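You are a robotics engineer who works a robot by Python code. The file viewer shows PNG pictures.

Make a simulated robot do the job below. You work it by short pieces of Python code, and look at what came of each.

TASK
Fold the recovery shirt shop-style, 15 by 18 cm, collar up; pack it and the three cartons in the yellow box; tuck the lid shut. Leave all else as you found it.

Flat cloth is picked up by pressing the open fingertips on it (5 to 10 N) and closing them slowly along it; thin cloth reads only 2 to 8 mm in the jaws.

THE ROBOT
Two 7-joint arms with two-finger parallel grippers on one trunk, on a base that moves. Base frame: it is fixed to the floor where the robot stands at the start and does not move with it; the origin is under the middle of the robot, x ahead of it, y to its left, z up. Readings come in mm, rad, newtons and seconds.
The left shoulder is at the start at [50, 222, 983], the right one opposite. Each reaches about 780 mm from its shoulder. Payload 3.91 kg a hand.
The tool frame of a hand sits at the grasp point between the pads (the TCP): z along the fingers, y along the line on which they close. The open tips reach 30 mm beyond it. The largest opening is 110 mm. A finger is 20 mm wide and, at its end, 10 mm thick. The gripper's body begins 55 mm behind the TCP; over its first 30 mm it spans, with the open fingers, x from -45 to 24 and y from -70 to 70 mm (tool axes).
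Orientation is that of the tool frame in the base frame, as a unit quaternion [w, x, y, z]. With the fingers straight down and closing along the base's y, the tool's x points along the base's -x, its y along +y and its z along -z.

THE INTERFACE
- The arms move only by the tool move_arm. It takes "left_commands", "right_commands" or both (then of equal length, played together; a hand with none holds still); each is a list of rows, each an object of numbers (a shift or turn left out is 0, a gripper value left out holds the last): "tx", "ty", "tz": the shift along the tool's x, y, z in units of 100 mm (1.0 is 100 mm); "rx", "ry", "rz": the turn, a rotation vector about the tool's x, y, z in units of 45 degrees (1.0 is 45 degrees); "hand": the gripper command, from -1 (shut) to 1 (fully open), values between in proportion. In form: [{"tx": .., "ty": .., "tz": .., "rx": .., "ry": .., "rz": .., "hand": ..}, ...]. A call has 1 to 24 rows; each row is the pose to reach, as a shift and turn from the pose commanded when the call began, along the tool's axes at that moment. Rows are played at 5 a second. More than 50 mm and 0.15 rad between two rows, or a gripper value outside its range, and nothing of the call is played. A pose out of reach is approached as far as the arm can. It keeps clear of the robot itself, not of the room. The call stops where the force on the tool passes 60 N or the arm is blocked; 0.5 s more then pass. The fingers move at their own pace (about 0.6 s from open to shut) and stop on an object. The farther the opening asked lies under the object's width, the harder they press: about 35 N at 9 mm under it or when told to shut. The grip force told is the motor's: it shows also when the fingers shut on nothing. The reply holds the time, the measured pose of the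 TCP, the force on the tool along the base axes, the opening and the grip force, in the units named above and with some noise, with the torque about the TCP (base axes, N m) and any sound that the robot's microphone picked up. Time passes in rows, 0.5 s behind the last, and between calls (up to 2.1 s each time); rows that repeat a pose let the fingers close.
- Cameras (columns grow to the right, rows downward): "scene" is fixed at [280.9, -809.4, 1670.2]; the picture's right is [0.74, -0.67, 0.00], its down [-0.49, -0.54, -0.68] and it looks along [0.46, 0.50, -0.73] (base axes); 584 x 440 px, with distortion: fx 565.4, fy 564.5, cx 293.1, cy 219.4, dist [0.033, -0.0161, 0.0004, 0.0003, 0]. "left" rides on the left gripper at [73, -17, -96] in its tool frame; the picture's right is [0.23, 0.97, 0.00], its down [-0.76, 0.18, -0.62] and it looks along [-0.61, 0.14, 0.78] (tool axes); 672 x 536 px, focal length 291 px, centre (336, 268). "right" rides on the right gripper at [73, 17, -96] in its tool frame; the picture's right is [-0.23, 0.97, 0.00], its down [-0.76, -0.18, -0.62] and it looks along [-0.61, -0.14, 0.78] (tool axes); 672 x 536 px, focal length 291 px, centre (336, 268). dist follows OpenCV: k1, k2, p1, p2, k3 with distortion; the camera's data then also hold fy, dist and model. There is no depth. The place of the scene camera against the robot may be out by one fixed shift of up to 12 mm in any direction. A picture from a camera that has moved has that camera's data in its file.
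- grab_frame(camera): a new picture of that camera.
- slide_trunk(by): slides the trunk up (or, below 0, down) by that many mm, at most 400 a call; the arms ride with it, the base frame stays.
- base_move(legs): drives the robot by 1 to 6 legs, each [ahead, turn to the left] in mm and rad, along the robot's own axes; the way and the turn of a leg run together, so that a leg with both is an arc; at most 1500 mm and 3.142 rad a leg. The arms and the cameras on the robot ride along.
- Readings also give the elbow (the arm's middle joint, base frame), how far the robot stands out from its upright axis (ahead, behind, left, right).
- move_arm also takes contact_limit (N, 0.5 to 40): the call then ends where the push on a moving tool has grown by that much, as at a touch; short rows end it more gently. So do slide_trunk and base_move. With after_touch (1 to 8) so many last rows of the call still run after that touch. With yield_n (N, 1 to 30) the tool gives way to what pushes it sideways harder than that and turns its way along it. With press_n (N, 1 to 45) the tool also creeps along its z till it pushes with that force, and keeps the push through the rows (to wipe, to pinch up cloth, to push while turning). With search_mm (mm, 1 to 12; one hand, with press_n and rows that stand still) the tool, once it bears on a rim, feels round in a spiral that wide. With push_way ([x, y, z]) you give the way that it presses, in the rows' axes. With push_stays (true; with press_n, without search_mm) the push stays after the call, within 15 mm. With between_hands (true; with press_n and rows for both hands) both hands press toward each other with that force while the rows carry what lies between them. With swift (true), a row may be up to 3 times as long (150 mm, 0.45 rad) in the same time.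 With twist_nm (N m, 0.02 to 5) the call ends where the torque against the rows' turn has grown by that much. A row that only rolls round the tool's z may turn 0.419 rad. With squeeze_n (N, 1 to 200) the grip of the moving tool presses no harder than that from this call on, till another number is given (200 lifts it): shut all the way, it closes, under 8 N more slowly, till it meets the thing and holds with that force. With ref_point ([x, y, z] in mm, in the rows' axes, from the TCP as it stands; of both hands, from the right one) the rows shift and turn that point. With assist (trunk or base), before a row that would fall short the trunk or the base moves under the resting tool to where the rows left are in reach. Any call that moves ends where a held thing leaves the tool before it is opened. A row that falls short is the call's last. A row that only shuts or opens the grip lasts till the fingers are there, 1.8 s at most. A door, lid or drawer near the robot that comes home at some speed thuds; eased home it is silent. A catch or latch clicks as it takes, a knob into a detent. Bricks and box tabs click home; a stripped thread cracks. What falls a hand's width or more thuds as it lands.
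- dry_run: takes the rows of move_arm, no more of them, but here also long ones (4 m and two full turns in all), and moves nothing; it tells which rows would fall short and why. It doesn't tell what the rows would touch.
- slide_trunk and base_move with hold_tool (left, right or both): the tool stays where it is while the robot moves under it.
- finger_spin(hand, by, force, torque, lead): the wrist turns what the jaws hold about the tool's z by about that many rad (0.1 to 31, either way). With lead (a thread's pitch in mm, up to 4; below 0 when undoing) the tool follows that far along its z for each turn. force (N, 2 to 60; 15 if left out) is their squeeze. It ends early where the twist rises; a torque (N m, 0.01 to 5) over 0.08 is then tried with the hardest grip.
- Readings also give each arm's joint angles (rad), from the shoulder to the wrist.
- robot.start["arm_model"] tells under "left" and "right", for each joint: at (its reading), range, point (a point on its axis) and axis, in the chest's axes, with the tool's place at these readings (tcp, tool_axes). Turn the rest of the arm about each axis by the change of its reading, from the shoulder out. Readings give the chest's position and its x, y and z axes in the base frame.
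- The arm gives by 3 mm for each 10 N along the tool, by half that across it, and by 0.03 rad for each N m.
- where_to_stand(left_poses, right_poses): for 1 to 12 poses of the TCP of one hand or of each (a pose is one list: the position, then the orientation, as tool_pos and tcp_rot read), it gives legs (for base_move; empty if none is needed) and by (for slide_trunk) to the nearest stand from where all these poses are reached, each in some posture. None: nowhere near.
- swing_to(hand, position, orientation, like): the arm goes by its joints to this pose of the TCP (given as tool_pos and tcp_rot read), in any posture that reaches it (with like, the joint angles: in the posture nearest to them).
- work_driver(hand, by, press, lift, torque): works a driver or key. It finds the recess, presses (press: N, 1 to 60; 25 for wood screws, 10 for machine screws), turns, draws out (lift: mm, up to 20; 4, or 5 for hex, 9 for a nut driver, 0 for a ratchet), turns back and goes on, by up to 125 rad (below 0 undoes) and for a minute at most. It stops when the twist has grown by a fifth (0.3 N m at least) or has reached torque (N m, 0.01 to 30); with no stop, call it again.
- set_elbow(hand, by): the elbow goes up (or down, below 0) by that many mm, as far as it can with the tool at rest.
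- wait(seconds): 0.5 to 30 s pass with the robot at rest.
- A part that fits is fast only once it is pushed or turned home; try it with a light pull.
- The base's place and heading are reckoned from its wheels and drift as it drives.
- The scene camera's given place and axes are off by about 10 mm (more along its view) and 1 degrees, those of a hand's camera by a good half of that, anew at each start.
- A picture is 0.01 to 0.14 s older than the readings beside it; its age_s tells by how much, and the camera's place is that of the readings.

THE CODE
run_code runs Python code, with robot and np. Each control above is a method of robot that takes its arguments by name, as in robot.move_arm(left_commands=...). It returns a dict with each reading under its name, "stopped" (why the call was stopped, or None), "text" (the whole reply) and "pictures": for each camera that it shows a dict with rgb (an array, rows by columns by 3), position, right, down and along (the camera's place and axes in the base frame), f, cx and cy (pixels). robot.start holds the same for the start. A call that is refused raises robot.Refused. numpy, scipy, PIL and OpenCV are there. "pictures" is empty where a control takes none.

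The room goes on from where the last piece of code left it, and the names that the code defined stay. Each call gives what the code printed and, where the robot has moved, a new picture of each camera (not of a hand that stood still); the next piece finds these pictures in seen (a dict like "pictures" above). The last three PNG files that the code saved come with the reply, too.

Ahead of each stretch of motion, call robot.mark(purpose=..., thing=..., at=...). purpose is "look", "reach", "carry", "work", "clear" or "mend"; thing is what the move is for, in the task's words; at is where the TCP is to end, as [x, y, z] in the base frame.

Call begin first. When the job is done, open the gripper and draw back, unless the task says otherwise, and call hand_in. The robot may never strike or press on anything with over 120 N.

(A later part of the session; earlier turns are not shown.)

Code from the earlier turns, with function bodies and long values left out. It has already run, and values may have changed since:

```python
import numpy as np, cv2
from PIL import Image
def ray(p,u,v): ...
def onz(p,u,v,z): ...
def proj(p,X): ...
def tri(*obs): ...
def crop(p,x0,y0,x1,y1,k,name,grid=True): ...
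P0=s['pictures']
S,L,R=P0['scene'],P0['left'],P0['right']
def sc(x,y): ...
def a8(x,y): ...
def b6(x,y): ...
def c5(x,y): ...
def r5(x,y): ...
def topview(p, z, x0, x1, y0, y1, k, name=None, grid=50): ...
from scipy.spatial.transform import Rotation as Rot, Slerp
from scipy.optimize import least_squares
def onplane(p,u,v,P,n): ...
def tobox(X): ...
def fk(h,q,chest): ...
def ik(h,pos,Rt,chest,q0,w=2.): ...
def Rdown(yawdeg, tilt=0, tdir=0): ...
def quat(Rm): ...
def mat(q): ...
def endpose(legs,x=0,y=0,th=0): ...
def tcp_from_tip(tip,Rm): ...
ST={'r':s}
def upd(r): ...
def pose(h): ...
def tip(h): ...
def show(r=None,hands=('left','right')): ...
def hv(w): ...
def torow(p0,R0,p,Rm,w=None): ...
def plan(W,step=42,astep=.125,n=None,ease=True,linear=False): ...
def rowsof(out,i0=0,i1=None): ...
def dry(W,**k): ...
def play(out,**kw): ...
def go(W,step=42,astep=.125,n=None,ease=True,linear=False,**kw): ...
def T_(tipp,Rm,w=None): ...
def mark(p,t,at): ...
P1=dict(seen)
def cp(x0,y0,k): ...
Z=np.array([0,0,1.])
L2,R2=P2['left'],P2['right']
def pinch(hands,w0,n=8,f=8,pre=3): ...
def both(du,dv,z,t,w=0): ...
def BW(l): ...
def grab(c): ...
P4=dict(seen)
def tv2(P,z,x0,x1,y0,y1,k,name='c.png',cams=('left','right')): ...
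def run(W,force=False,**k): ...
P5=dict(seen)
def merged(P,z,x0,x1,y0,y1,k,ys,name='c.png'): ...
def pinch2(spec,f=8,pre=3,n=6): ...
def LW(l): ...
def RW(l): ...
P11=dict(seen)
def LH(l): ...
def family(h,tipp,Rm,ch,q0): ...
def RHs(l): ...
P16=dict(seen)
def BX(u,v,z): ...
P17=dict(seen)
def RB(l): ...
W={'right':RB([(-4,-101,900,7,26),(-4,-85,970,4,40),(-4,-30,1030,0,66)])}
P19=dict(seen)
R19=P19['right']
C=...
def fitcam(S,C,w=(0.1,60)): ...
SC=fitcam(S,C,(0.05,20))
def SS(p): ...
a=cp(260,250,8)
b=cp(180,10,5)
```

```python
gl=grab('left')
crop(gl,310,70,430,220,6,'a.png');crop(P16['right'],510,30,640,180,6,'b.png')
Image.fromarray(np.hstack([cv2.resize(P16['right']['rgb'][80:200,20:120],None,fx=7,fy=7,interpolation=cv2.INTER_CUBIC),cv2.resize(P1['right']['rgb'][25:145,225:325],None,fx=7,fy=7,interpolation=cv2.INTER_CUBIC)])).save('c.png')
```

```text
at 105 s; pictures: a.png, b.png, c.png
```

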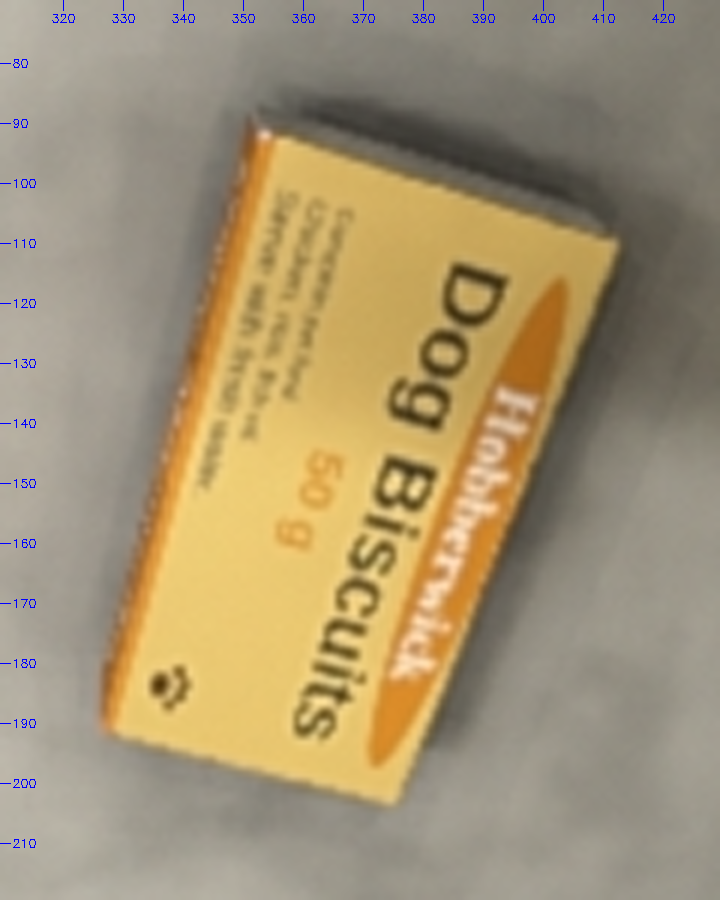

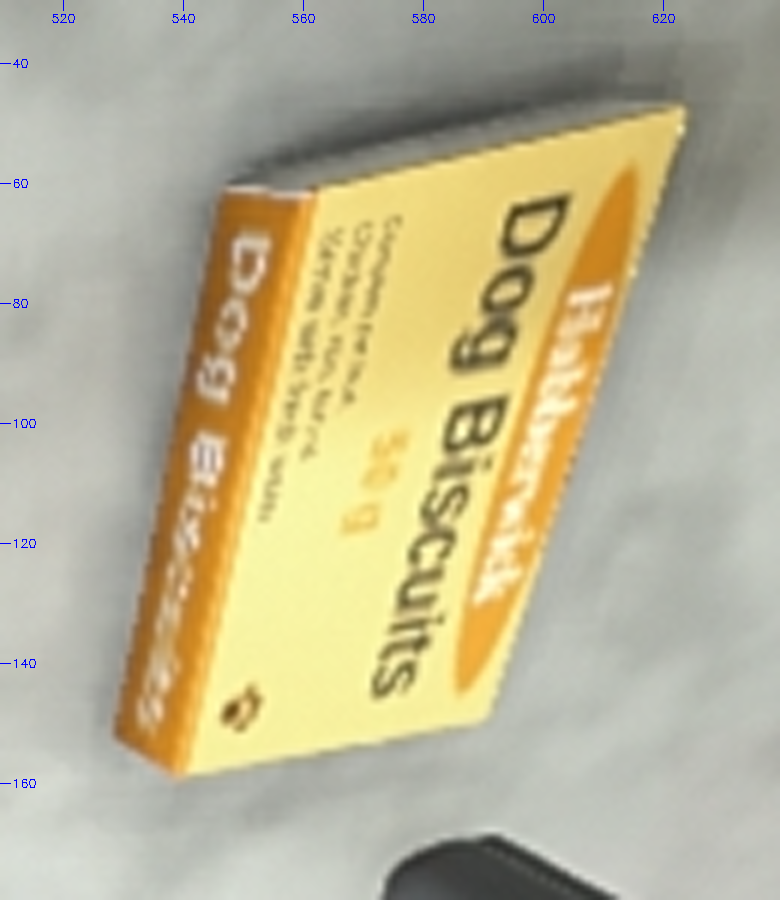

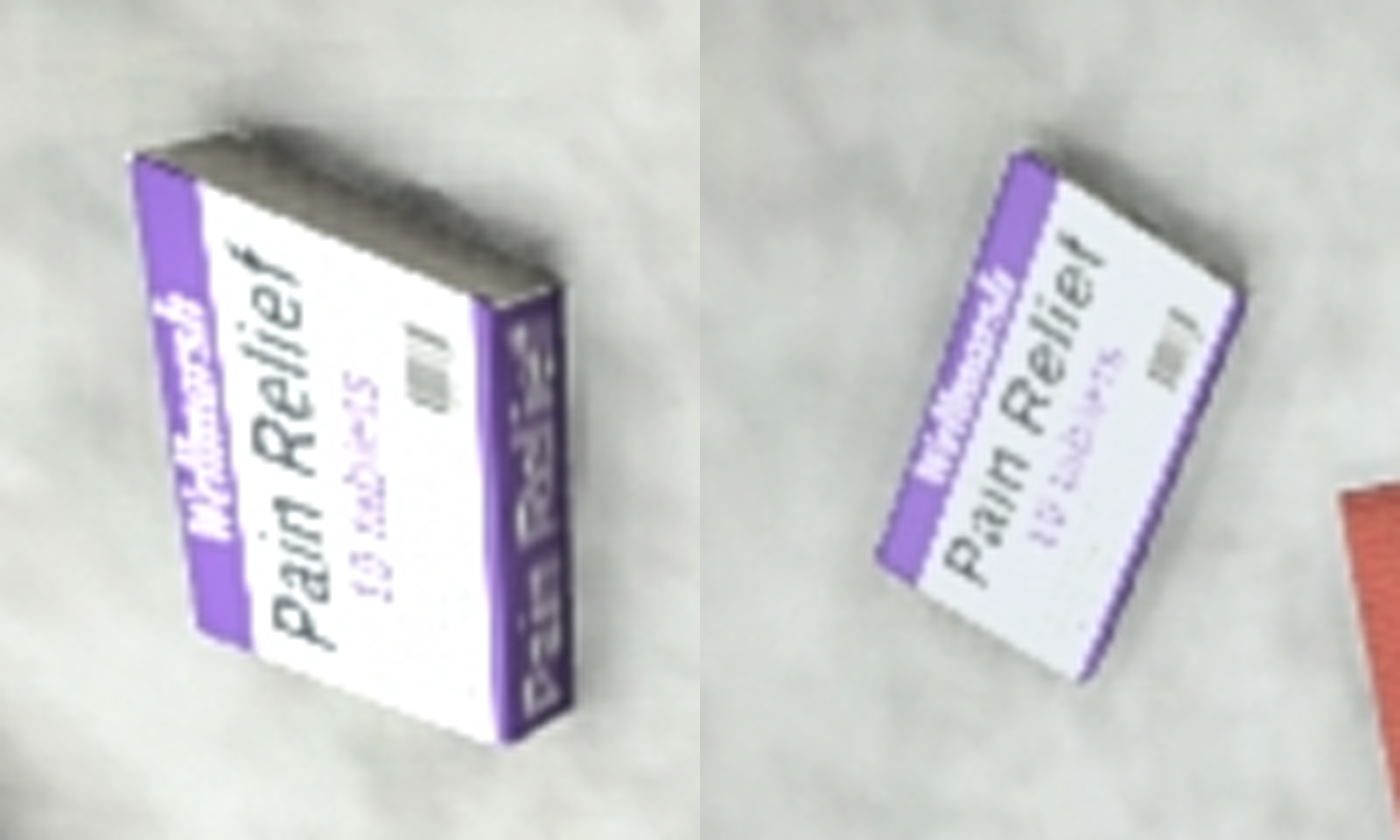

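```python
a=cp(310,70,6);b=cp(510,30,6);c1=cp(20,80,7);c2=lambda x,y:cp(225,25,7)(x-700,y)
l4=cp(60,0,4);r4=cp(230,0,4);A4=cp(0,0,4);B5=cp(0,40,5)
L1=P1['left'];R1=P1['right'];R16=P16['right'];GL=gl;R11=P11['right'];L11=P11['left'];R17=P17['right']
# feature tracks: name -> list of (cam, picture, u, v)
TR={
'o1':[('l',GL,*a(272,134)),('r',R16,*b(316,192)),('l',L1,*l4(1318,452)),('s',S,*a8(168,278))],
'o2':[('l',GL,*a(621,241)),('r',R16,*b(687,104)),('l',L1,*l4(1433,494))],
'o3':[('l',GL,*a(399,806)),('r',R16,*b(491,718)),('l',L1,*l4(1334,701))],
'o4':[('l',GL,*a(117,735)),('r',R16,*b(183,778)),('l',L1,*l4(1232,664)),('r',R1,*r4(1617,487)),('s',S,*a8(418,180))],
'p1':[('r',R16,*c1(131,154)),('r',R1,*c2(1016,148)),('s',S,*a8(776,1338))],
'p2':[('r',R16,*c1(494,307)),('r',R1,*c2(1248,296)),('r',R11,475.5,3),('l',L11,222,68)],
'p3':[('r',R16,*c1(510,746)),('r',R1,*c2(1087,686)),('r',R11,420,99.5),('l',L11,115,189),('s',S,*a8(1098,1195))],
'p4':[('r',R16,*c1(196,632)),('r',R1,*c2(872,558)),('r',R11,379,74),('s',S,*a8(1092,1336))],
'FLtop':[('r',R11,*A4(908,14)),('r',R1,*B5(648,135)),('r',R19,189,307),('r',R17,428,249),('s',S,*b6(124,463))],
'FLbot':[('r',R11,*A4(1038,55)),('r',R1,*B5(843,113)),('s',S,*b6(160,662))],
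'BLbot':[('r',R11,*A4(1304,940)),('r',R1,*B5(1180,878)),('r',R16,97,285)],
'BRfloor':[('r',R11,*A4(482,1102)),('r',R1,*B5(398,995))],
'BLfloor':[('r',R19,100,56),('s',S,*b6(750,305))],
'FRtop':[('r',R19,489,253),('s',S,*b6(908,1300))],
'notch':[('r',R11,*A4(103,282)),('r',R1,*B5(52,272)),('r',R17,587,217),('s',S,*b6(452,803))],
'cn':[('l',L1,*l4(1074,564)),('r',R1,*r4(1368,466)),('l',L2,478,303),('s',S,*a8(503,362))],
'cf':[('l',L1,*l4(1019,768)),('r',R1,*r4(1294,715)),('l',L2,360,283),('s',S,*a8(768,242))],
'paw':[('l',L1,*l4(734,582)),('r',R1,*r4(972,659)),('l',L2,542,91),('s',S,*a8(873,503))],
'hf':[('l',L1,*l4(190,736)),('r',R1,*r4(462,1010)),('r',R2,428,211)],
'hn':[('r',R1,*r4(346,382)),('r',R2,52,284),('s',S,*a8(908,1146))],
'an':[('l',L1,*l4(722,171)),('r',R1,*r4(958,259)),('s',S,*a8(495,738))],
'sb':[('l',L1,*l4(674,18)),('r',R1,*r4(919,130)),('s',S,*a8(408,818))],
'c2':[('l',P5['left'],356,205),('l',P4['left'],225,210)],
'h2':[('r',P5['right'],398,141),('r',P4['right'],604,129)],
}
ZK={'cn':843,'cf':843,'paw':844,'hf':844,'hn':844,'an':843,'sb':844,'FLbot':841.5,'BLbot':841.5,'BRfloor':844,'BLfloor':844,'c2':843,'h2':844}
def adj(p,x):
    # x: shift and turn in the camera's own axes
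    A=np.array([p['right'],p['down'],p['along']]).T;q=dict(p);q['position']=p['position']+A@x[:3]
    B=A@Rot.from_rotvec(x[3:6]).as_matrix();q['right'],q['down'],q['along']=B.T;return q
names=list(TR);X0=np.array([tri(*[(SC if o[0]=='s' else o[1],o[2],o[3]) for o in TR[k]])[0] for k in names])
def res(x,verbose=False):
    c={'l':x[:6],'r':x[6:12],'s':x[12:18]};X=x[18:].reshape(-1,3);out=[]
    for k,Pt in zip(names,X):
        e=[proj(adj(o[1],c[o[0]]),Pt)[0]-np.array(o[2:]) for o in TR[k]]
        if verbose: print(k,Pt.round(1),np.round(e,1).tolist())
        out+=e
        if k in ZK: out.append([(Pt[2]-ZK[k])/1.5])
    out+=[x[:3]/5,x[3:6]/.012,x[6:9]/5,x[9:12]/.012,x[12:15]/25,x[15:18]/.04]
    return np.concatenate(out)
r=least_squares(res,np.r_[np.zeros(18),X0.ravel()],loss='soft_l1',x_scale=np.r_[np.tile([3,3,3,.01,.01,.01],3),np.full(X0.size,3)])
print(r.x[:18].round(3));_=res(r.x,True)
CAL={'left':r.x[:6],'right':r.x[6:12],'scene':r.x[12:18]};XP=dict(zip(names,r.x[18:].reshape(-1,3)))
```

```text
[-3.270e+00 -2.939e+00 -6.980e+00 -1.500e-02  1.500e-02  8.000e-03
  4.729e+00  1.079e+00 -5.906e+00  0.000e+00 -5.000e-03 -3.000e-03
  5.509e+00  8.345e+00 -8.592e+00 -1.000e-03  3.000e-03  2.400e-02]
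o1 [725.1 313.7 860.9] [[-0.2, 0.2], [0.2, -0.0], [-0.2, -0.0], [-0.6, 0.8]]
o2 [730.1 363.1 857.7] [[-0.0, 0.1], [-0.0, -0.2], [-0.2, 0.2]]
o3 [814.9 353.7 859.6] [[-0.0, -0.2], [0.0, 0.4], [0.4, -0.2]]
o4 [809.4 305.7 861.3] [[-0.5, 0.1], [1.4, -0.0], [0.1, 0.4], [-1.2, -0.4], [-0.3, 0.2]]
p1 [ 609.6 -155.5  856.5] [[0.1, -0.1], [-0.2, -0.1], [0.1, -0.3]]
p2 [ 639.9 -122.8  856.3] [[0.2, -0.3], [-0.6, -0.1], [0.3, 0.2], [-0.1, -0.0]]
p3 [ 694.2 -173.5  857.2] [[0.7, 1.1], [0.1, -0.3], [0.2, -0.4], [-0.2, -0.2], [0.3, -0.2]]
p4 [ 663.3 -206.7  856.6] [[0.1, 0.2], [0.2, 0.3], [-0.5, -0.2], [-0.6, -0.3]]
FLtop [ 592.2 -293.8  932.9] [[-0.3, -0.4], [-0.2, 0.1], [-1.0, -0.3], [0.0, -1.1], [-0.1, -0.1]]
FLbot [ 592.8 -294.3  840.9] [[-0.3, 0.3], [0.1, -0.6], [-0.1, -1.1]]
BLbot [ 821.7 -309.6  841.2] [[0.4, 1.5], [-0.1, 0.0], [-0.4, -1.6]]
BRfloor [ 796.  -620.6  844. ] [[-0.0, -0.2], [0.0, 0.2]]
BLfloor [ 817.6 -321.6  844.1] [[-0.2, 0.0], [0.1, 0.6]]
FRtop [ 568.  -613.8  933.8] [[-0.0, 0.0], [0.0, 0.0]]
notch [ 582.1 -442.6  932.8] [[0.7, 0.1], [-0.6, 0.4], [0.0, 1.6], [0.1, 0.8]]
cn [789.2 234.  842.8] [[0.3, 0.1], [-0.0, 0.0], [0.1, -0.2], [0.1, -0.5]]
cf [883.  227.8 842.6] [[0.4, 0.5], [-0.1, 0.3], [0.3, -0.0], [0.1, -0.2]]
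paw [826.7  98.1 843.8] [[0.1, 0.4], [-0.4, -0.0], [0.1, 0.1], [0.2, 0.1]]
hf [ 944.  -135.   844.3] [[0.3, -0.3], [0.1, -0.6], [0.2, 0.1]]
hn [ 676.4 -115.6  843.1] [[0.1, 0.3], [-0.1, 0.2], [-0.1, 0.1]]
an [690.4  89.8 842.5] [[-0.6, 0.0], [0.5, -0.2], [0.3, -0.1]]
sb [653.6  75.8 844.2] [[0.3, -0.4], [0.1, 0.3], [0.3, 0.2]]
c2 [763.4 262.4 844.4] [[-1.0, -0.4], [0.6, 0.1]]
h2 [832.3 -94.6 852.3] [[0.7, 0.8], [-0.6, -0.7]]
at 105 s; pictures: none, as the robot has not moved
```

```python
def cal(P): return {c:adj(p,CAL[c]) for c,p in P.items()}
C19=cal(P19)
a=cp(260,250,8);b=cp(180,10,5)
for k,(u,v) in {'collar far':((475,165),(138,576)),'collar near':((196,390),(352,958)),'paw':((778,577),(818,591)),'G':((790,785),(1065,750)),'L':((1090,565),(1022,240)),'fold far':((1180,600),(1085,105)),'sh near':((153,555),(520,1075)),'sh far':((590,122),(125,435)),'fold near':((762,1055),(1210,885)),'hem':((745,168),(232,228)),'fold mid':((960,830),(1200,620))}.items():
    print(k,tri((C19['scene'],*a(*u)),(C19['right'],*b(*v))))
for z in (850,860):
    print(z,[onz(C19['right'],*b(*v),z).round(0)[:2].tolist() for v in [(138,576),(352,958),(1200,560),(1235,740),(1110,140),(520,1078),(1140,925),(170,350),(232,228),(1065,98)]])
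FL,FR=XP['FLtop'],XP['FRtop'];print(np.linalg.norm(FL-FR),np.degrees(np.arctan2(-(FL-FR)[0],(FL-FR)[1])))
print('blue',[onz(C19['right'],*v,859).round(0) for v in [(611,68),(624,118)]],[onz(adj(P0['right'],CAL['right']),*r5(*v),859).round(0) for v in [(150,510),(237,447)]])
```

```text
collar far (array([ 740.8, -381.5,  845. ]), [0.9, 0.9])
collar near (array([ 653.3, -381.6,  842.7]), [1.0, 1.0])
paw (array([ 700.5, -510.1,  860.4]), [0.8, 0.8])
G (array([ 660.7, -548.4,  871.4]), [0.8, 0.8])
L (array([ 743. , -556.9,  871.5]), [0.6, 0.6])
fold far (array([ 756.3, -571.5,  860.3]), [0.7, 0.7])
sh near (array([ 615.3, -409. ,  848.5]), [1.5, 1.5])
sh far (array([ 762.9, -396.7,  854.8]), [0.5, 0.5])
fold near (array([ 618.7, -576.7,  857.6]), [3.7, 3.7])
hem (array([ 784. , -427.4,  846.1]), [0.8, 0.8])
fold mid (array([ 677. , -577.5,  871.2]), [1.6, 1.6])
850 [[741.0, -383.0], [656.0, -384.0], [681.0, -581.0], [644.0, -584.0], [750.0, -576.0], [615.0, -408.0], [608.0, -558.0], [772.0, -409.0], [784.0, -429.0], [757.0, -570.0]]
860 [[742.0, -387.0], [659.0, -388.0], [683.0, -580.0], [648.0, -582.0], [750.0, -574.0], [620.0, -411.0], [614.0, -557.0], [772.0, -413.0], [783.0, -432.0], [758.0, -568.0]]
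320.92099728729994 -4.33372647082627
blue [array([ 675., -742.,  859.]), array([ 628., -763.,  859.])] [array([ 641., -804.,  859.]), array([ 613., -739.,  859.])]
at 105 s; pictures: none, as the robot has not moved
```

```python
Rq=Rdown(-92)
mark('mend','folded recovery shirt',[688,-560,887])
W={'right':[T_([690,-520,950],Rdown(-110),80),T_([688,-532,885],Rq,84)]}
run(W)
go({'right':[T_([688,-532,849],Rq)]},n=9,ease=False,contact_limit=1.5);show(hands=('right',))
```

```text
rows 15 every row is in reach
t 108.2 stopped None base [340.6, 101.0, -0.012] chest z 1180.9
left tcp [770.8, 305.3, 1020.6] tip [770.9 305.3 990.6] z [ 0. -0. -1.] F [-0.1, -0.4, 0.1] open 75.5 grip 0.1 elbow [597.8, 534.5, 1243.9] q [1.925, 0.853, -1.915, 1.89, -1.375, 1.429, -2.217]
right tcp [686.0, -531.2, 915.1] tip [ 685.9 -531.   885.1] z [-0.    0.01 -1.  ] F [1.0, 0.8, 0.0] open 83.8 grip 0.1 elbow [433.2, -414.6, 1178.7] q [1.74, 1.478, -2.042, 1.152, -1.426, 1.306, -1.902]
>> right joints allow a turn about the tool's z of: [4.887, -1.047]
t 110.5 stopped stopped in row 9 (right hand): the force on the tool changed by as much as was asked; the commanded pose now lies on the row's line, as far along as the tool got base [340.6, 100.9, -0.012] chest z 1180.9
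right tcp [689.1, -530.4, 886.2] tip [ 689.1 -530.3  856.2] z [-0.  0. -1.] F [-0.2, -0.4, 1.5] open 83.8 grip 0.1 elbow [447.3, -412.6, 1177.1] q [1.648, 1.433, -2.066, 1.103, -1.36, 1.208, -1.923]
>> right joints allow a turn about the tool's z of: [4.887, -1.047]
>> stopped in row 9 (right hand): the force on the tool changed by as much as was asked; the commanded pose now lies on the row's line, as far along as the tool got
at 111 s; pictures: scene, right
```

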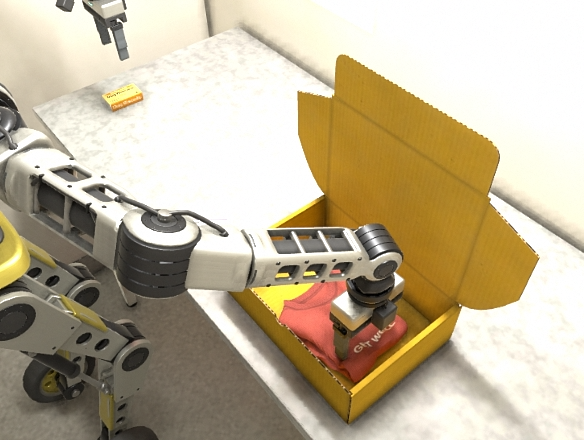

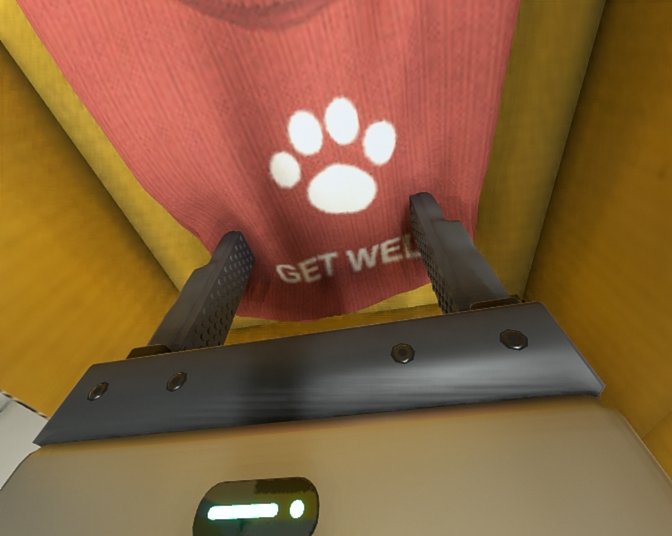

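```python
P20=cal(seen);t0=tip('right')
go({'right':[T_(t0+[0,-14,0],Rq)]},n=5,ease=False);show(hands=('right',))
```

```text
t 112.0 stopped None base [340.6, 101.0, -0.012] chest z 1181.0
right tcp [686.7, -544.5, 885.7] tip [ 686.9 -544.5  855.7] z [ 0.01 -0.   -1.  ] F [-0.4, 0.4, 2.6] open 83.8 grip 0.1 elbow [450.6, -411.3, 1173.9] q [1.627, 1.417, -2.061, 1.037, -1.328, 1.199, -1.97]
>> right joints allow a turn about the tool's z of: [4.887, -1.047]
at 112 s; pictures: scene, right
```

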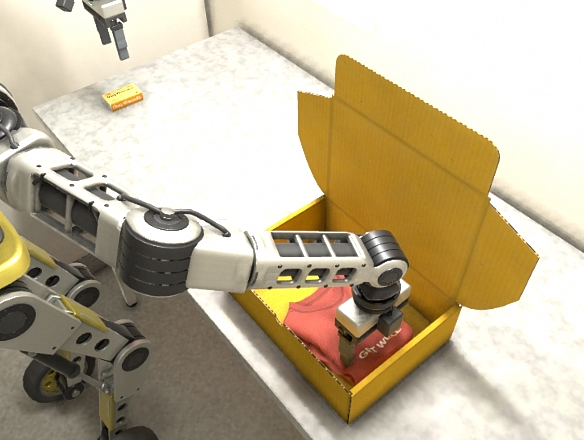

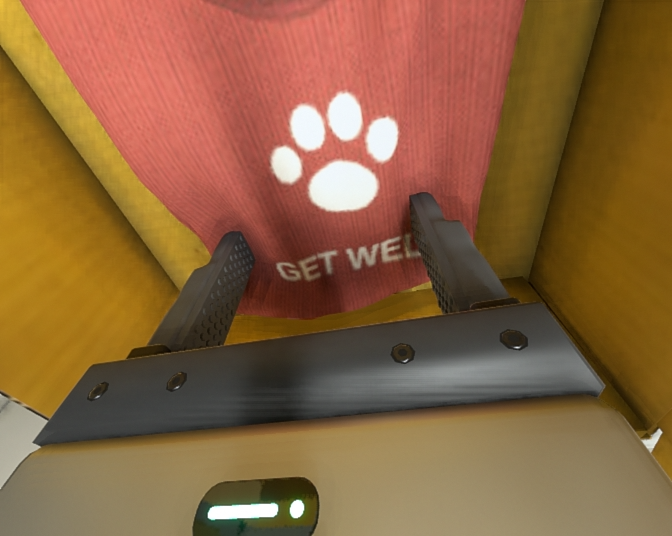

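```python
P21=cal(seen)
def side(ims,name): Image.fromarray(np.hstack(ims)).save(name)
side([topview(p['right'],858,590,790,-630,-430,4) for p in (P20,P21)],'c.png')
side([cv2.resize(p['scene']['rgb'][255:400,265:425],None,fx=6,fy=6,interpolation=cv2.INTER_CUBIC) for p in (P20,P21)],'a.png')
```

```text
at 112 s; pictures: c.png, a.png
```

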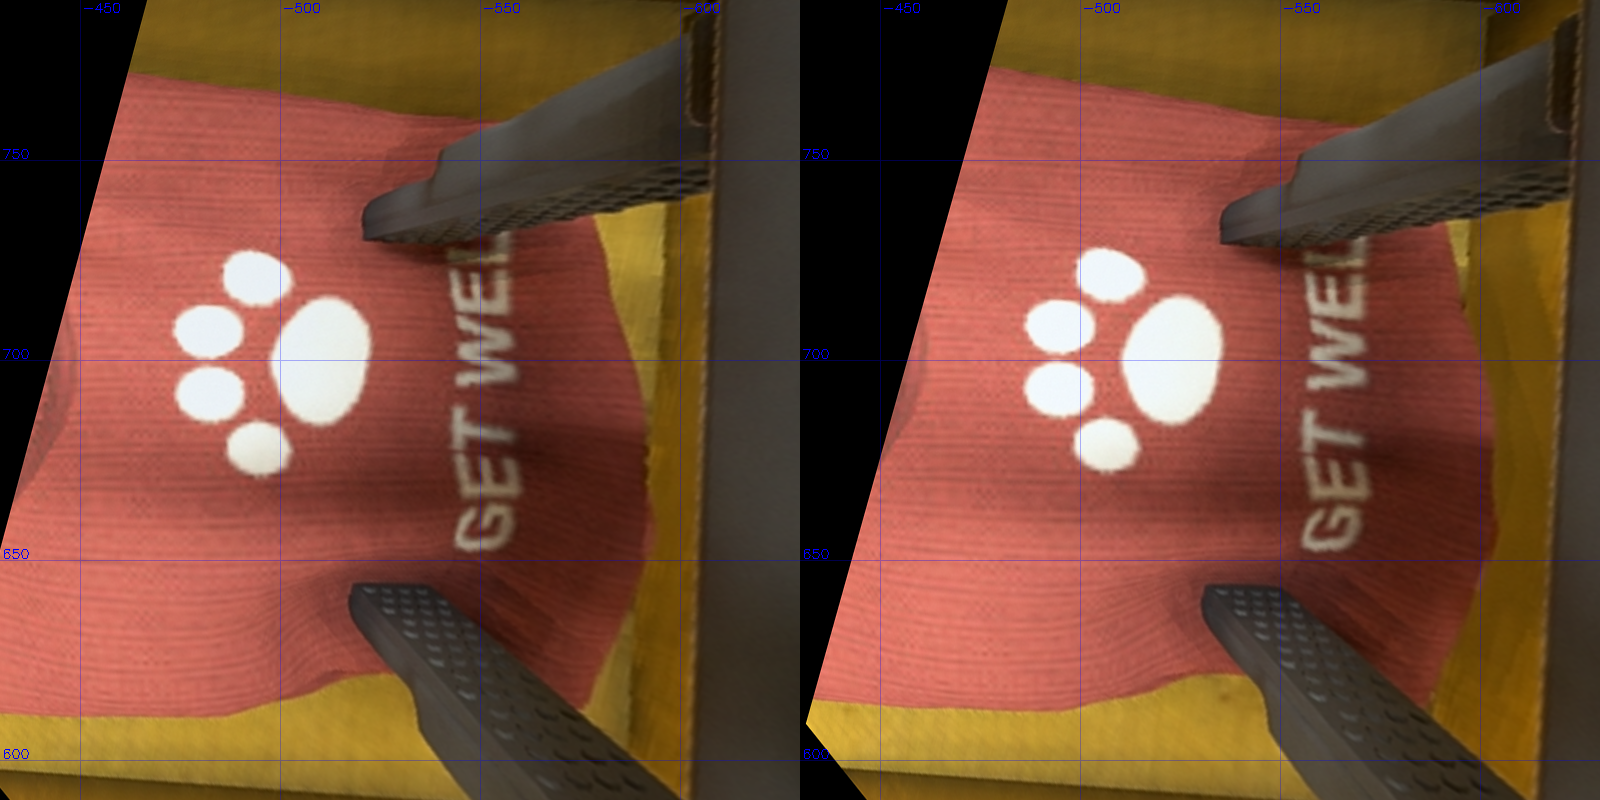

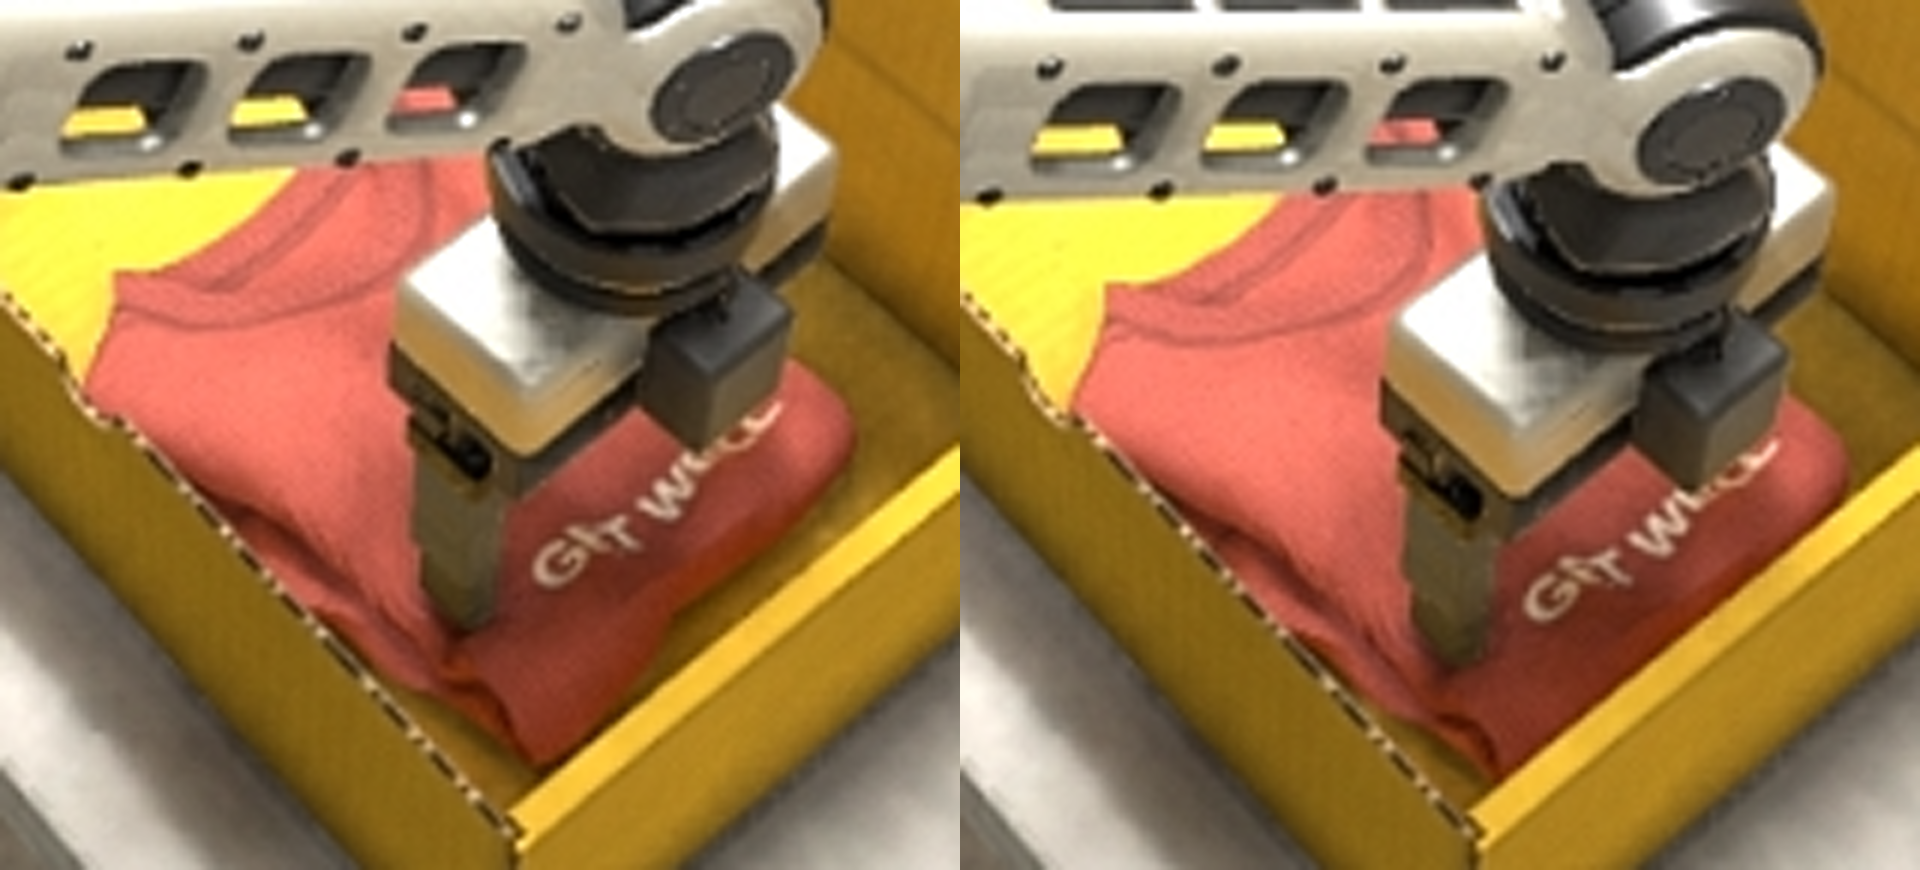

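```python
Bc=np.array([694.8,-462.4,0.]);byaw=-4.3
BU=np.array([np.cos(np.radians(byaw)),np.sin(np.radians(byaw)),0]);BV=np.cross(Z,BU)
t0=tip('right')
mark('reach','pain relief carton',[651.8,-164.6,878])
po=np.array([769.9,334,0.]);pp=np.array([651.8,-164.6,0.])
W={'right':[T_(t0+[0,2,50],Rq,84),T_([685,-470,985],Rdown(-85),75),T_([660,-280,1000],Rdown(-55),66),T_(pp+Z*915+[0,-8,0],Rdown(-43.6),64)],
   'left':[T_([770,308,985],Rdown(-4),75),T_([770,315,960],Rdown(-5),72),T_(po+Z*920,Rdown(-5.9),70),T_(po+Z*900,Rdown(-5.9),68)]}
run(W)
```

```text
rows 13 every row is in reach
t 115.1 stopped None base [340.6, 100.9, -0.012] chest z 1181.2
left tcp [770.7, 334.3, 929.4] tip [770.7 334.2 899.4] z [-0. -0. -1.] F [-0.3, 0.0, 0.2] open 68.9 grip 0.1 elbow [591.7, 546.2, 1208.9] q [1.761, 0.906, -2.019, 1.876, -1.545, 1.251, -2.292]
right tcp [652.1, -173.3, 945.4] tip [ 652.  -173.4  915.4] z [-0. -0. -1.] F [0.6, -0.6, 0.4] open 64.6 grip 0.1 elbow [490.0, -400.5, 1191.8] q [1.763, 1.292, -1.965, 2.316, -1.674, 1.386, -1.374]
>> left joints allow a turn about the tool's z of: [0.698, -5.236]
>> right joints allow a turn about the tool's z of: [4.363, -1.571]
at 115 s; pictures: scene, right, left
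```

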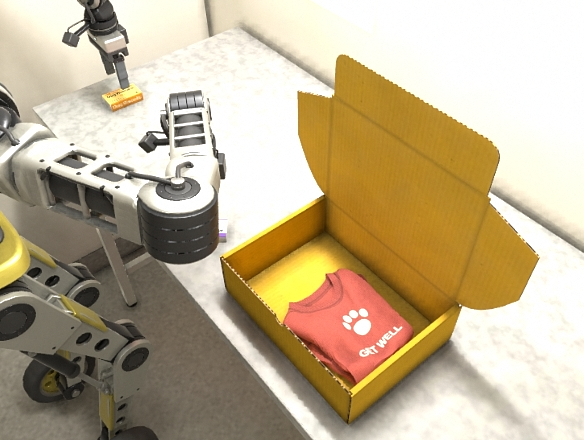

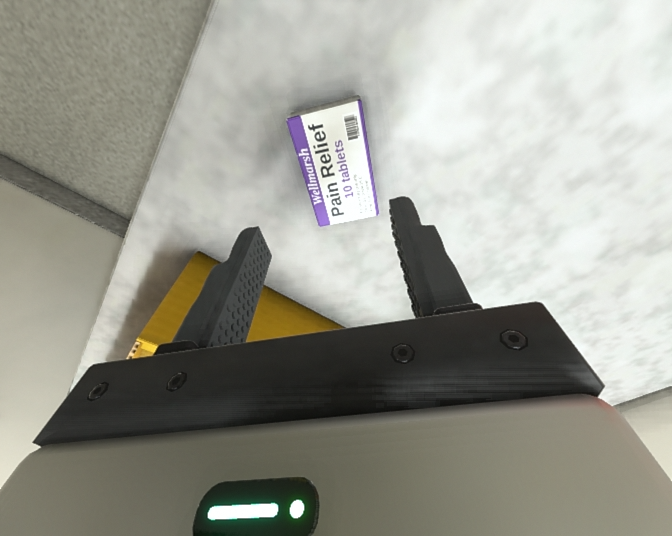

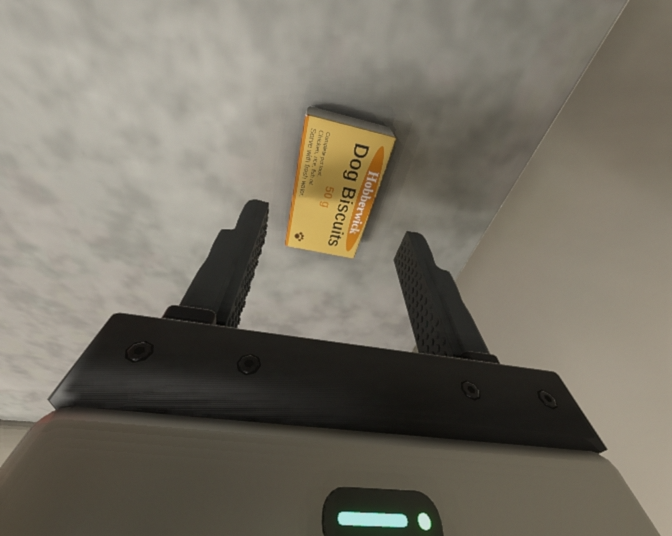

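```python
P22=cal(seen)
pc=np.array([onz(P22['right'],*v,857) for v in [(287,118),(361,99),(379,216),(319,227)]]);oc=np.array([onz(P22['left'],*v,860) for v in [(307,114),(396,139),(354,258),(287,246)]])
print(pc.round(0),pc.mean(0),oc.round(0),oc.mean(0))
if np.linalg.norm(pc.mean(0)[:2]-pp[:2])<6 and np.linalg.norm(oc.mean(0)[:2]-po[:2])<6:
    pp[:2]=pc.mean(0)[:2];po[:2]=oc.mean(0)[:2]
    W={'right':[T_(pp+Z*875,Rdown(-43.6),62),T_(pp+Z*847.5,Rdown(-43.6),62)],'left':[T_(po+Z*875,Rdown(-5.9),66),T_(po+Z*847.5,Rdown(-5.9),66)]}
    if run(W,step=22):
        upd(robot.move_arm(left_commands=[{'hand':-1}],right_commands=[{'hand':-1}],squeeze_n=14));ST['left_w']=ST['right_w']=0;show()
```

```text
[[ 610. -155.  857.]
 [ 640. -123.  857.]
 [ 695. -175.  857.]
 [ 663. -207.  857.]] [ 651.93747599 -164.98916227  857.        ] [[725. 313. 860.]
 [732. 363. 860.]
 [816. 354. 860.]
 [811. 305. 860.]] [771.20873651 333.87981447 860.        ]
rows 5 every row is in reach
t 116.6 stopped None base [340.6, 101.0, -0.012] chest z 1181.0
left tcp [769.9, 334.4, 876.6] tip [769.8 334.4 846.6] z [-0.  0. -1.] F [-1.0, -0.3, 0.0] open 65.6 grip 0.0 elbow [605.5, 537.2, 1186.9] q [1.644, 0.869, -2.053, 1.824, -1.632, 1.147, -2.276]
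right tcp [652.0, -163.1, 875.9] tip [ 652.1 -163.1  845.9] z [ 0.  0. -1.] F [0.4, 0.5, -0.4] open 61.7 grip 0.2 elbow [512.2, -390.5, 1177.0] q [1.616, 1.201, -2.086, 2.251, -1.869, 1.196, -1.295]
>> left joints allow a turn about the tool's z of: [0.698, -5.236]
>> right joints allow a turn about the tool's z of: [4.363, -1.745]
t 117.7 stopped None base [340.6, 101.0, -0.012] chest z 1181.0
left tcp [769.0, 332.7, 875.6] tip [768.9 332.7 845.6] z [-0.  0. -1.] F [0.9, -0.2, 0.0] open 49.3 grip 12.6 elbow [605.5, 537.2, 1186.9] q [1.644, 0.869, -2.053, 1.826, -1.634, 1.148, -2.272]
right tcp [651.8, -162.8, 876.0] tip [ 651.9 -162.7  846. ] z [ 0.  0. -1.] F [0.5, 0.3, -0.3] open 44.2 grip 9.1 elbow [513.3, -391.6, 1176.3] q [1.614, 1.201, -2.082, 2.251, -1.869, 1.197, -1.288]
>> left joints allow a turn about the tool's z of: [0.698, -5.236]
>> right joints allow a turn about the tool's z of: [4.363, -1.745]
at 118 s; pictures: scene, right, left
```

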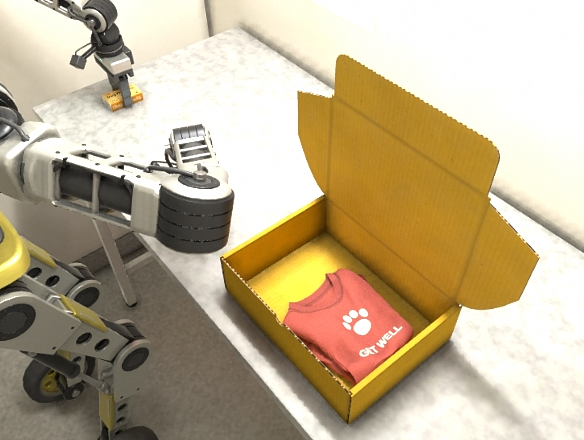

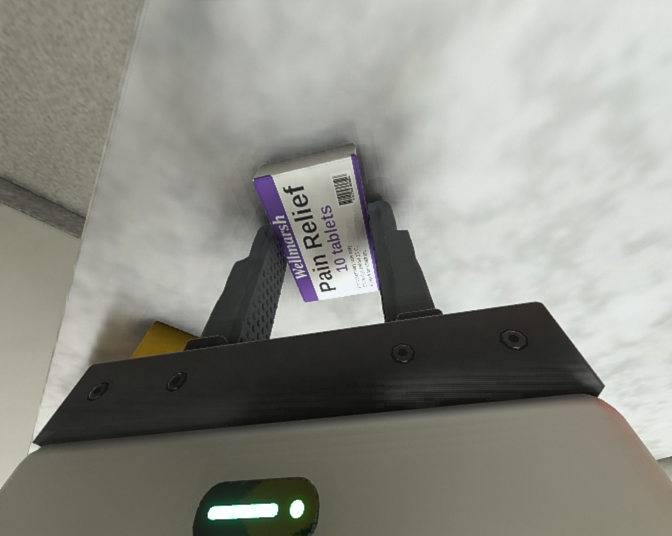

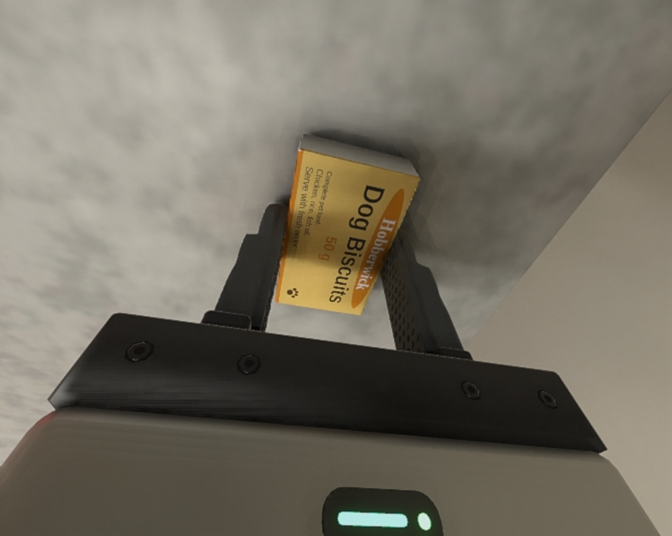

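```python
mark('carry','pain relief carton',BX(-38,87,880))
Rq=Rdown(-94.3)
W={'right':[T_(pp+Z*900,Rdown(-46),0),T_([655,-225,968],Rdown(-66),0),T_(BX(-38,118,975),Rdown(-90),0),T_(BX(-38,104,925),Rq,0),T_(BX(-38,104,885),Rq,0)],
   'left':[T_(po+Z*895,Rdown(-5.9),0),T_([755,290,960],Rdown(-5),0),T_([725,200,1020],Rdown(-4.3),0),T_([715,170,1030],Rdown(-4.3),0),T_([712,160,1030],Rdown(-4.3),0)]}
run(W,step=36)
```

```text
rows 12 every row is in reach
t 120.5 stopped None base [340.6, 100.9, -0.012] chest z 1180.7
left tcp [712.6, 159.6, 1061.2] tip [ 712.7  159.6 1031.2] z [ 0. -0. -1.] F [0.2, 0.4, -0.4] open 49.6 grip 13.1 elbow [651.1, 442.4, 1283.6] q [1.984, 0.473, -1.78, 1.944, -1.237, 1.428, -1.799]
right tcp [665.7, -357.2, 914.2] tip [ 665.5 -357.2  884.2] z [-0.01 -0.   -1.  ] F [0.7, -0.6, -0.3] open 44.0 grip 12.7 elbow [395.4, -416.1, 1173.9] q [1.688, 1.614, -1.939, 1.908, -1.662, 1.342, -1.21]
>> left joints allow a turn about the tool's z of: [1.222, -5.411]
>> right joints allow a turn about the tool's z of: [4.189, -1.745]
at 121 s; pictures: scene, right, left
```

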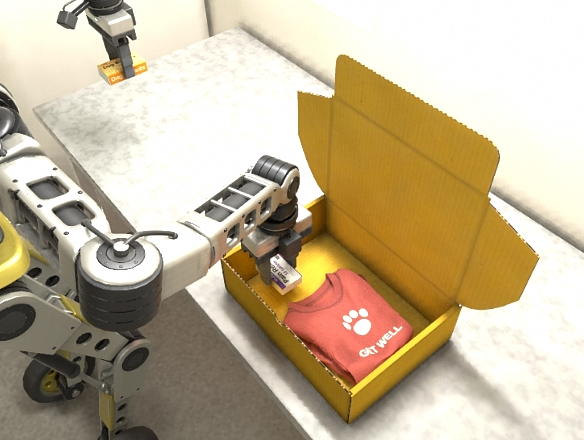

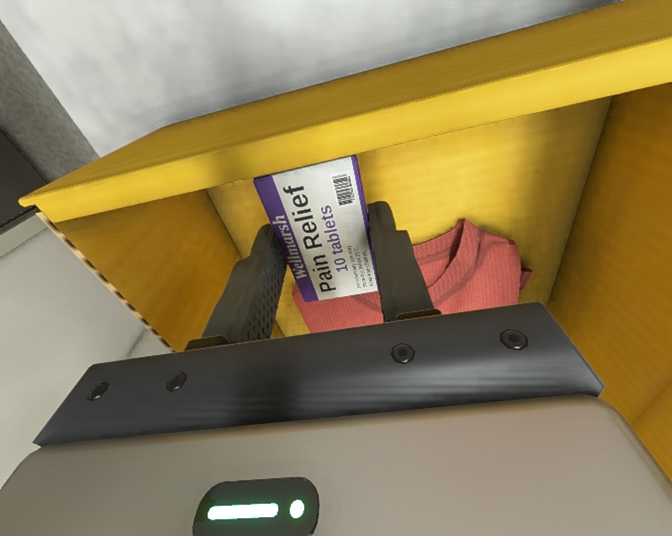

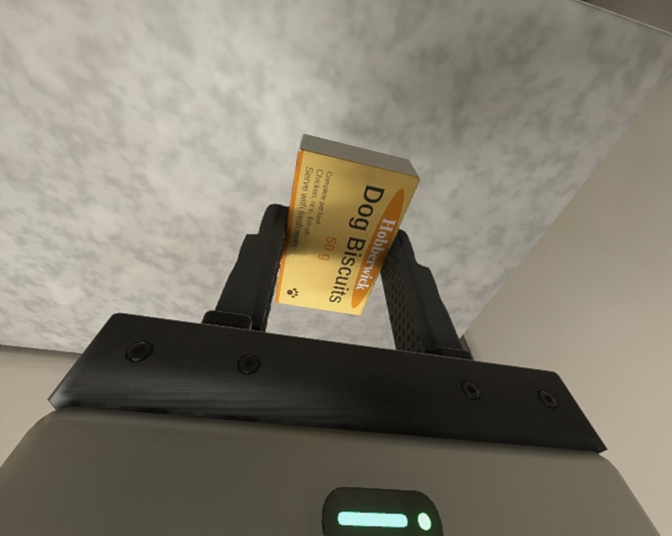

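```python
def tob(X): X=np.array(X)-Bc;return np.array([X@BU,X@BV,X[2]]).round(1)
P23=cal(seen)
print('tips',tob(onz(P23['scene'],289,303,846)),tob(onz(P23['scene'],325,273,848)),tob(onz(P23['right'],463,217,848)),'wall',tob(onz(P23['right'],612,96,844)),tob(onz(P23['right'],206,189,933)))
go({'right':[T_(BX(-38,105,845),Rq,0)]},n=9,ease=False,contact_limit=2.5);show(hands=('right',))
```

```text
tips [-48.3  61.2 846. ] [ 42.4  69.4 848. ] [ 42.2  73.2 848. ] wall [113.2 125.3 844. ] [-60.7 153.3 933. ]
t 123.1 stopped stopped in row 9 (right hand): the force on the tool changed by as much as was asked; the commanded pose now lies on the row's line, as far along as the tool got base [340.7, 101.0, -0.012] chest z 1180.7
right tcp [666.1, -355.4, 877.8] tip [ 666.1 -355.4  847.8] z [-0. -0. -1.] F [-0.4, -0.1, 1.3] open 44.0 grip 12.9 elbow [402.5, -417.6, 1173.1] q [1.609, 1.58, -1.986, 1.876, -1.691, 1.211, -1.189]
>> right joints allow a turn about the tool's z of: [4.189, -1.745]
>> stopped in row 9 (right hand): the force on the tool changed by as much as was asked; the commanded pose now lies on the row's line, as far along as the tool got
at 123 s; pictures: scene, right
```

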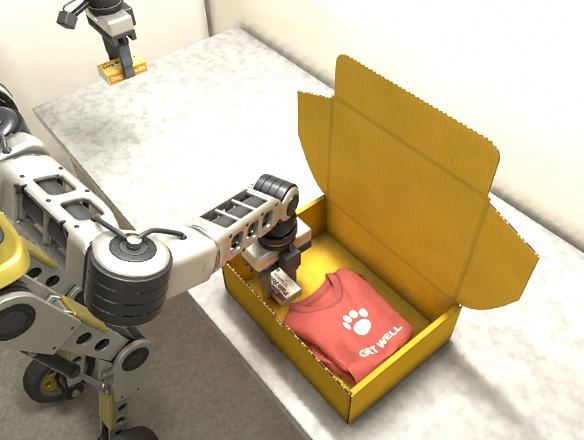

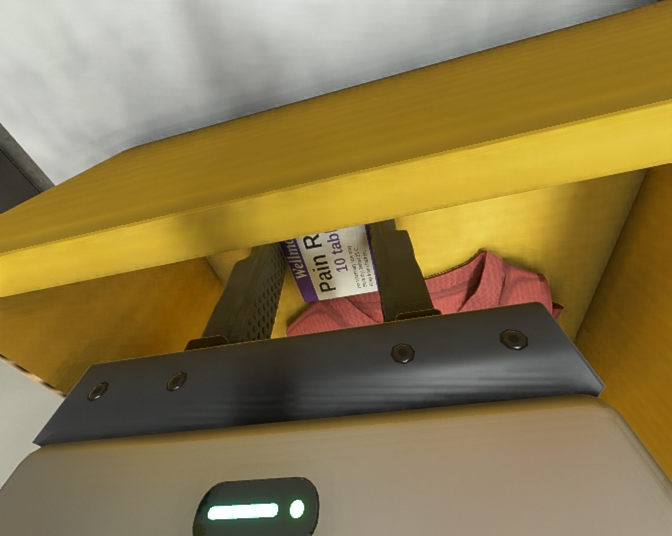

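```python
go({'right':[T_(BX(-38,101,848.6),Rq,0),T_(BX(-38,86,848.6),Rq,0)]},n=5,ease=False);show(hands=('right',))
```

```text
t 124.5 stopped None base [340.7, 101.0, -0.012] chest z 1180.8
right tcp [662.6, -374.8, 878.7] tip [ 662.6 -374.8  848.7] z [ 0. -0. -1.] F [-0.6, 0.8, 2.9] open 44.0 grip 12.8 elbow [399.0, -417.5, 1174.1] q [1.602, 1.6, -1.977, 1.834, -1.676, 1.208, -1.257]
>> right joints allow a turn about the tool's z of: [4.189, -1.745]
at 124 s; pictures: scene, right
```

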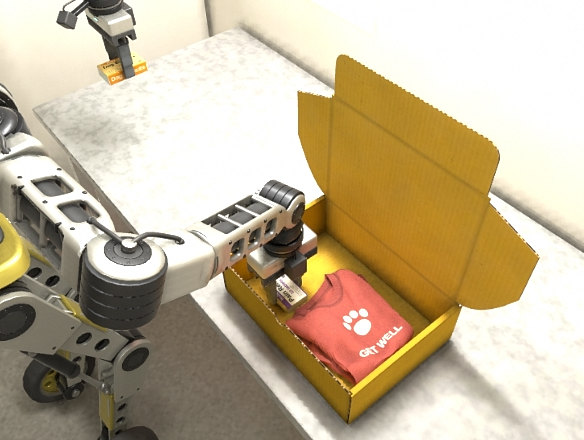

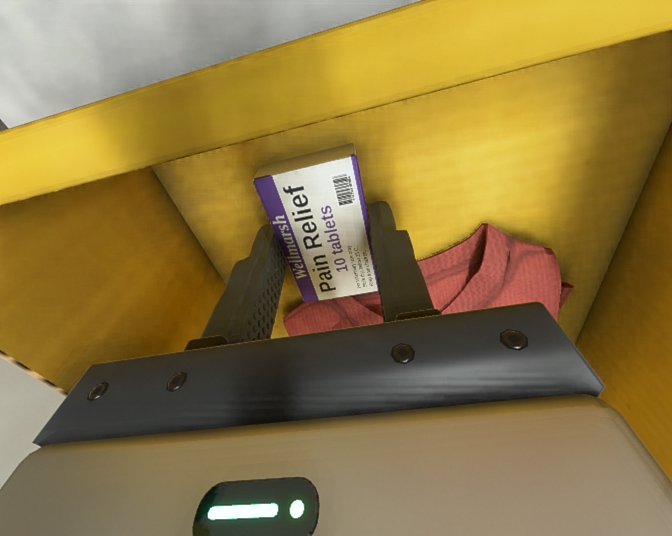

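```python
P24=cal(seen)
side([cv2.resize(p['scene']['rgb'][255:400,265:425],None,fx=6,fy=6,interpolation=cv2.INTER_CUBIC) for p in (P23,P24)],'a.png')
```

```text
at 124 s; pictures: a.png
```

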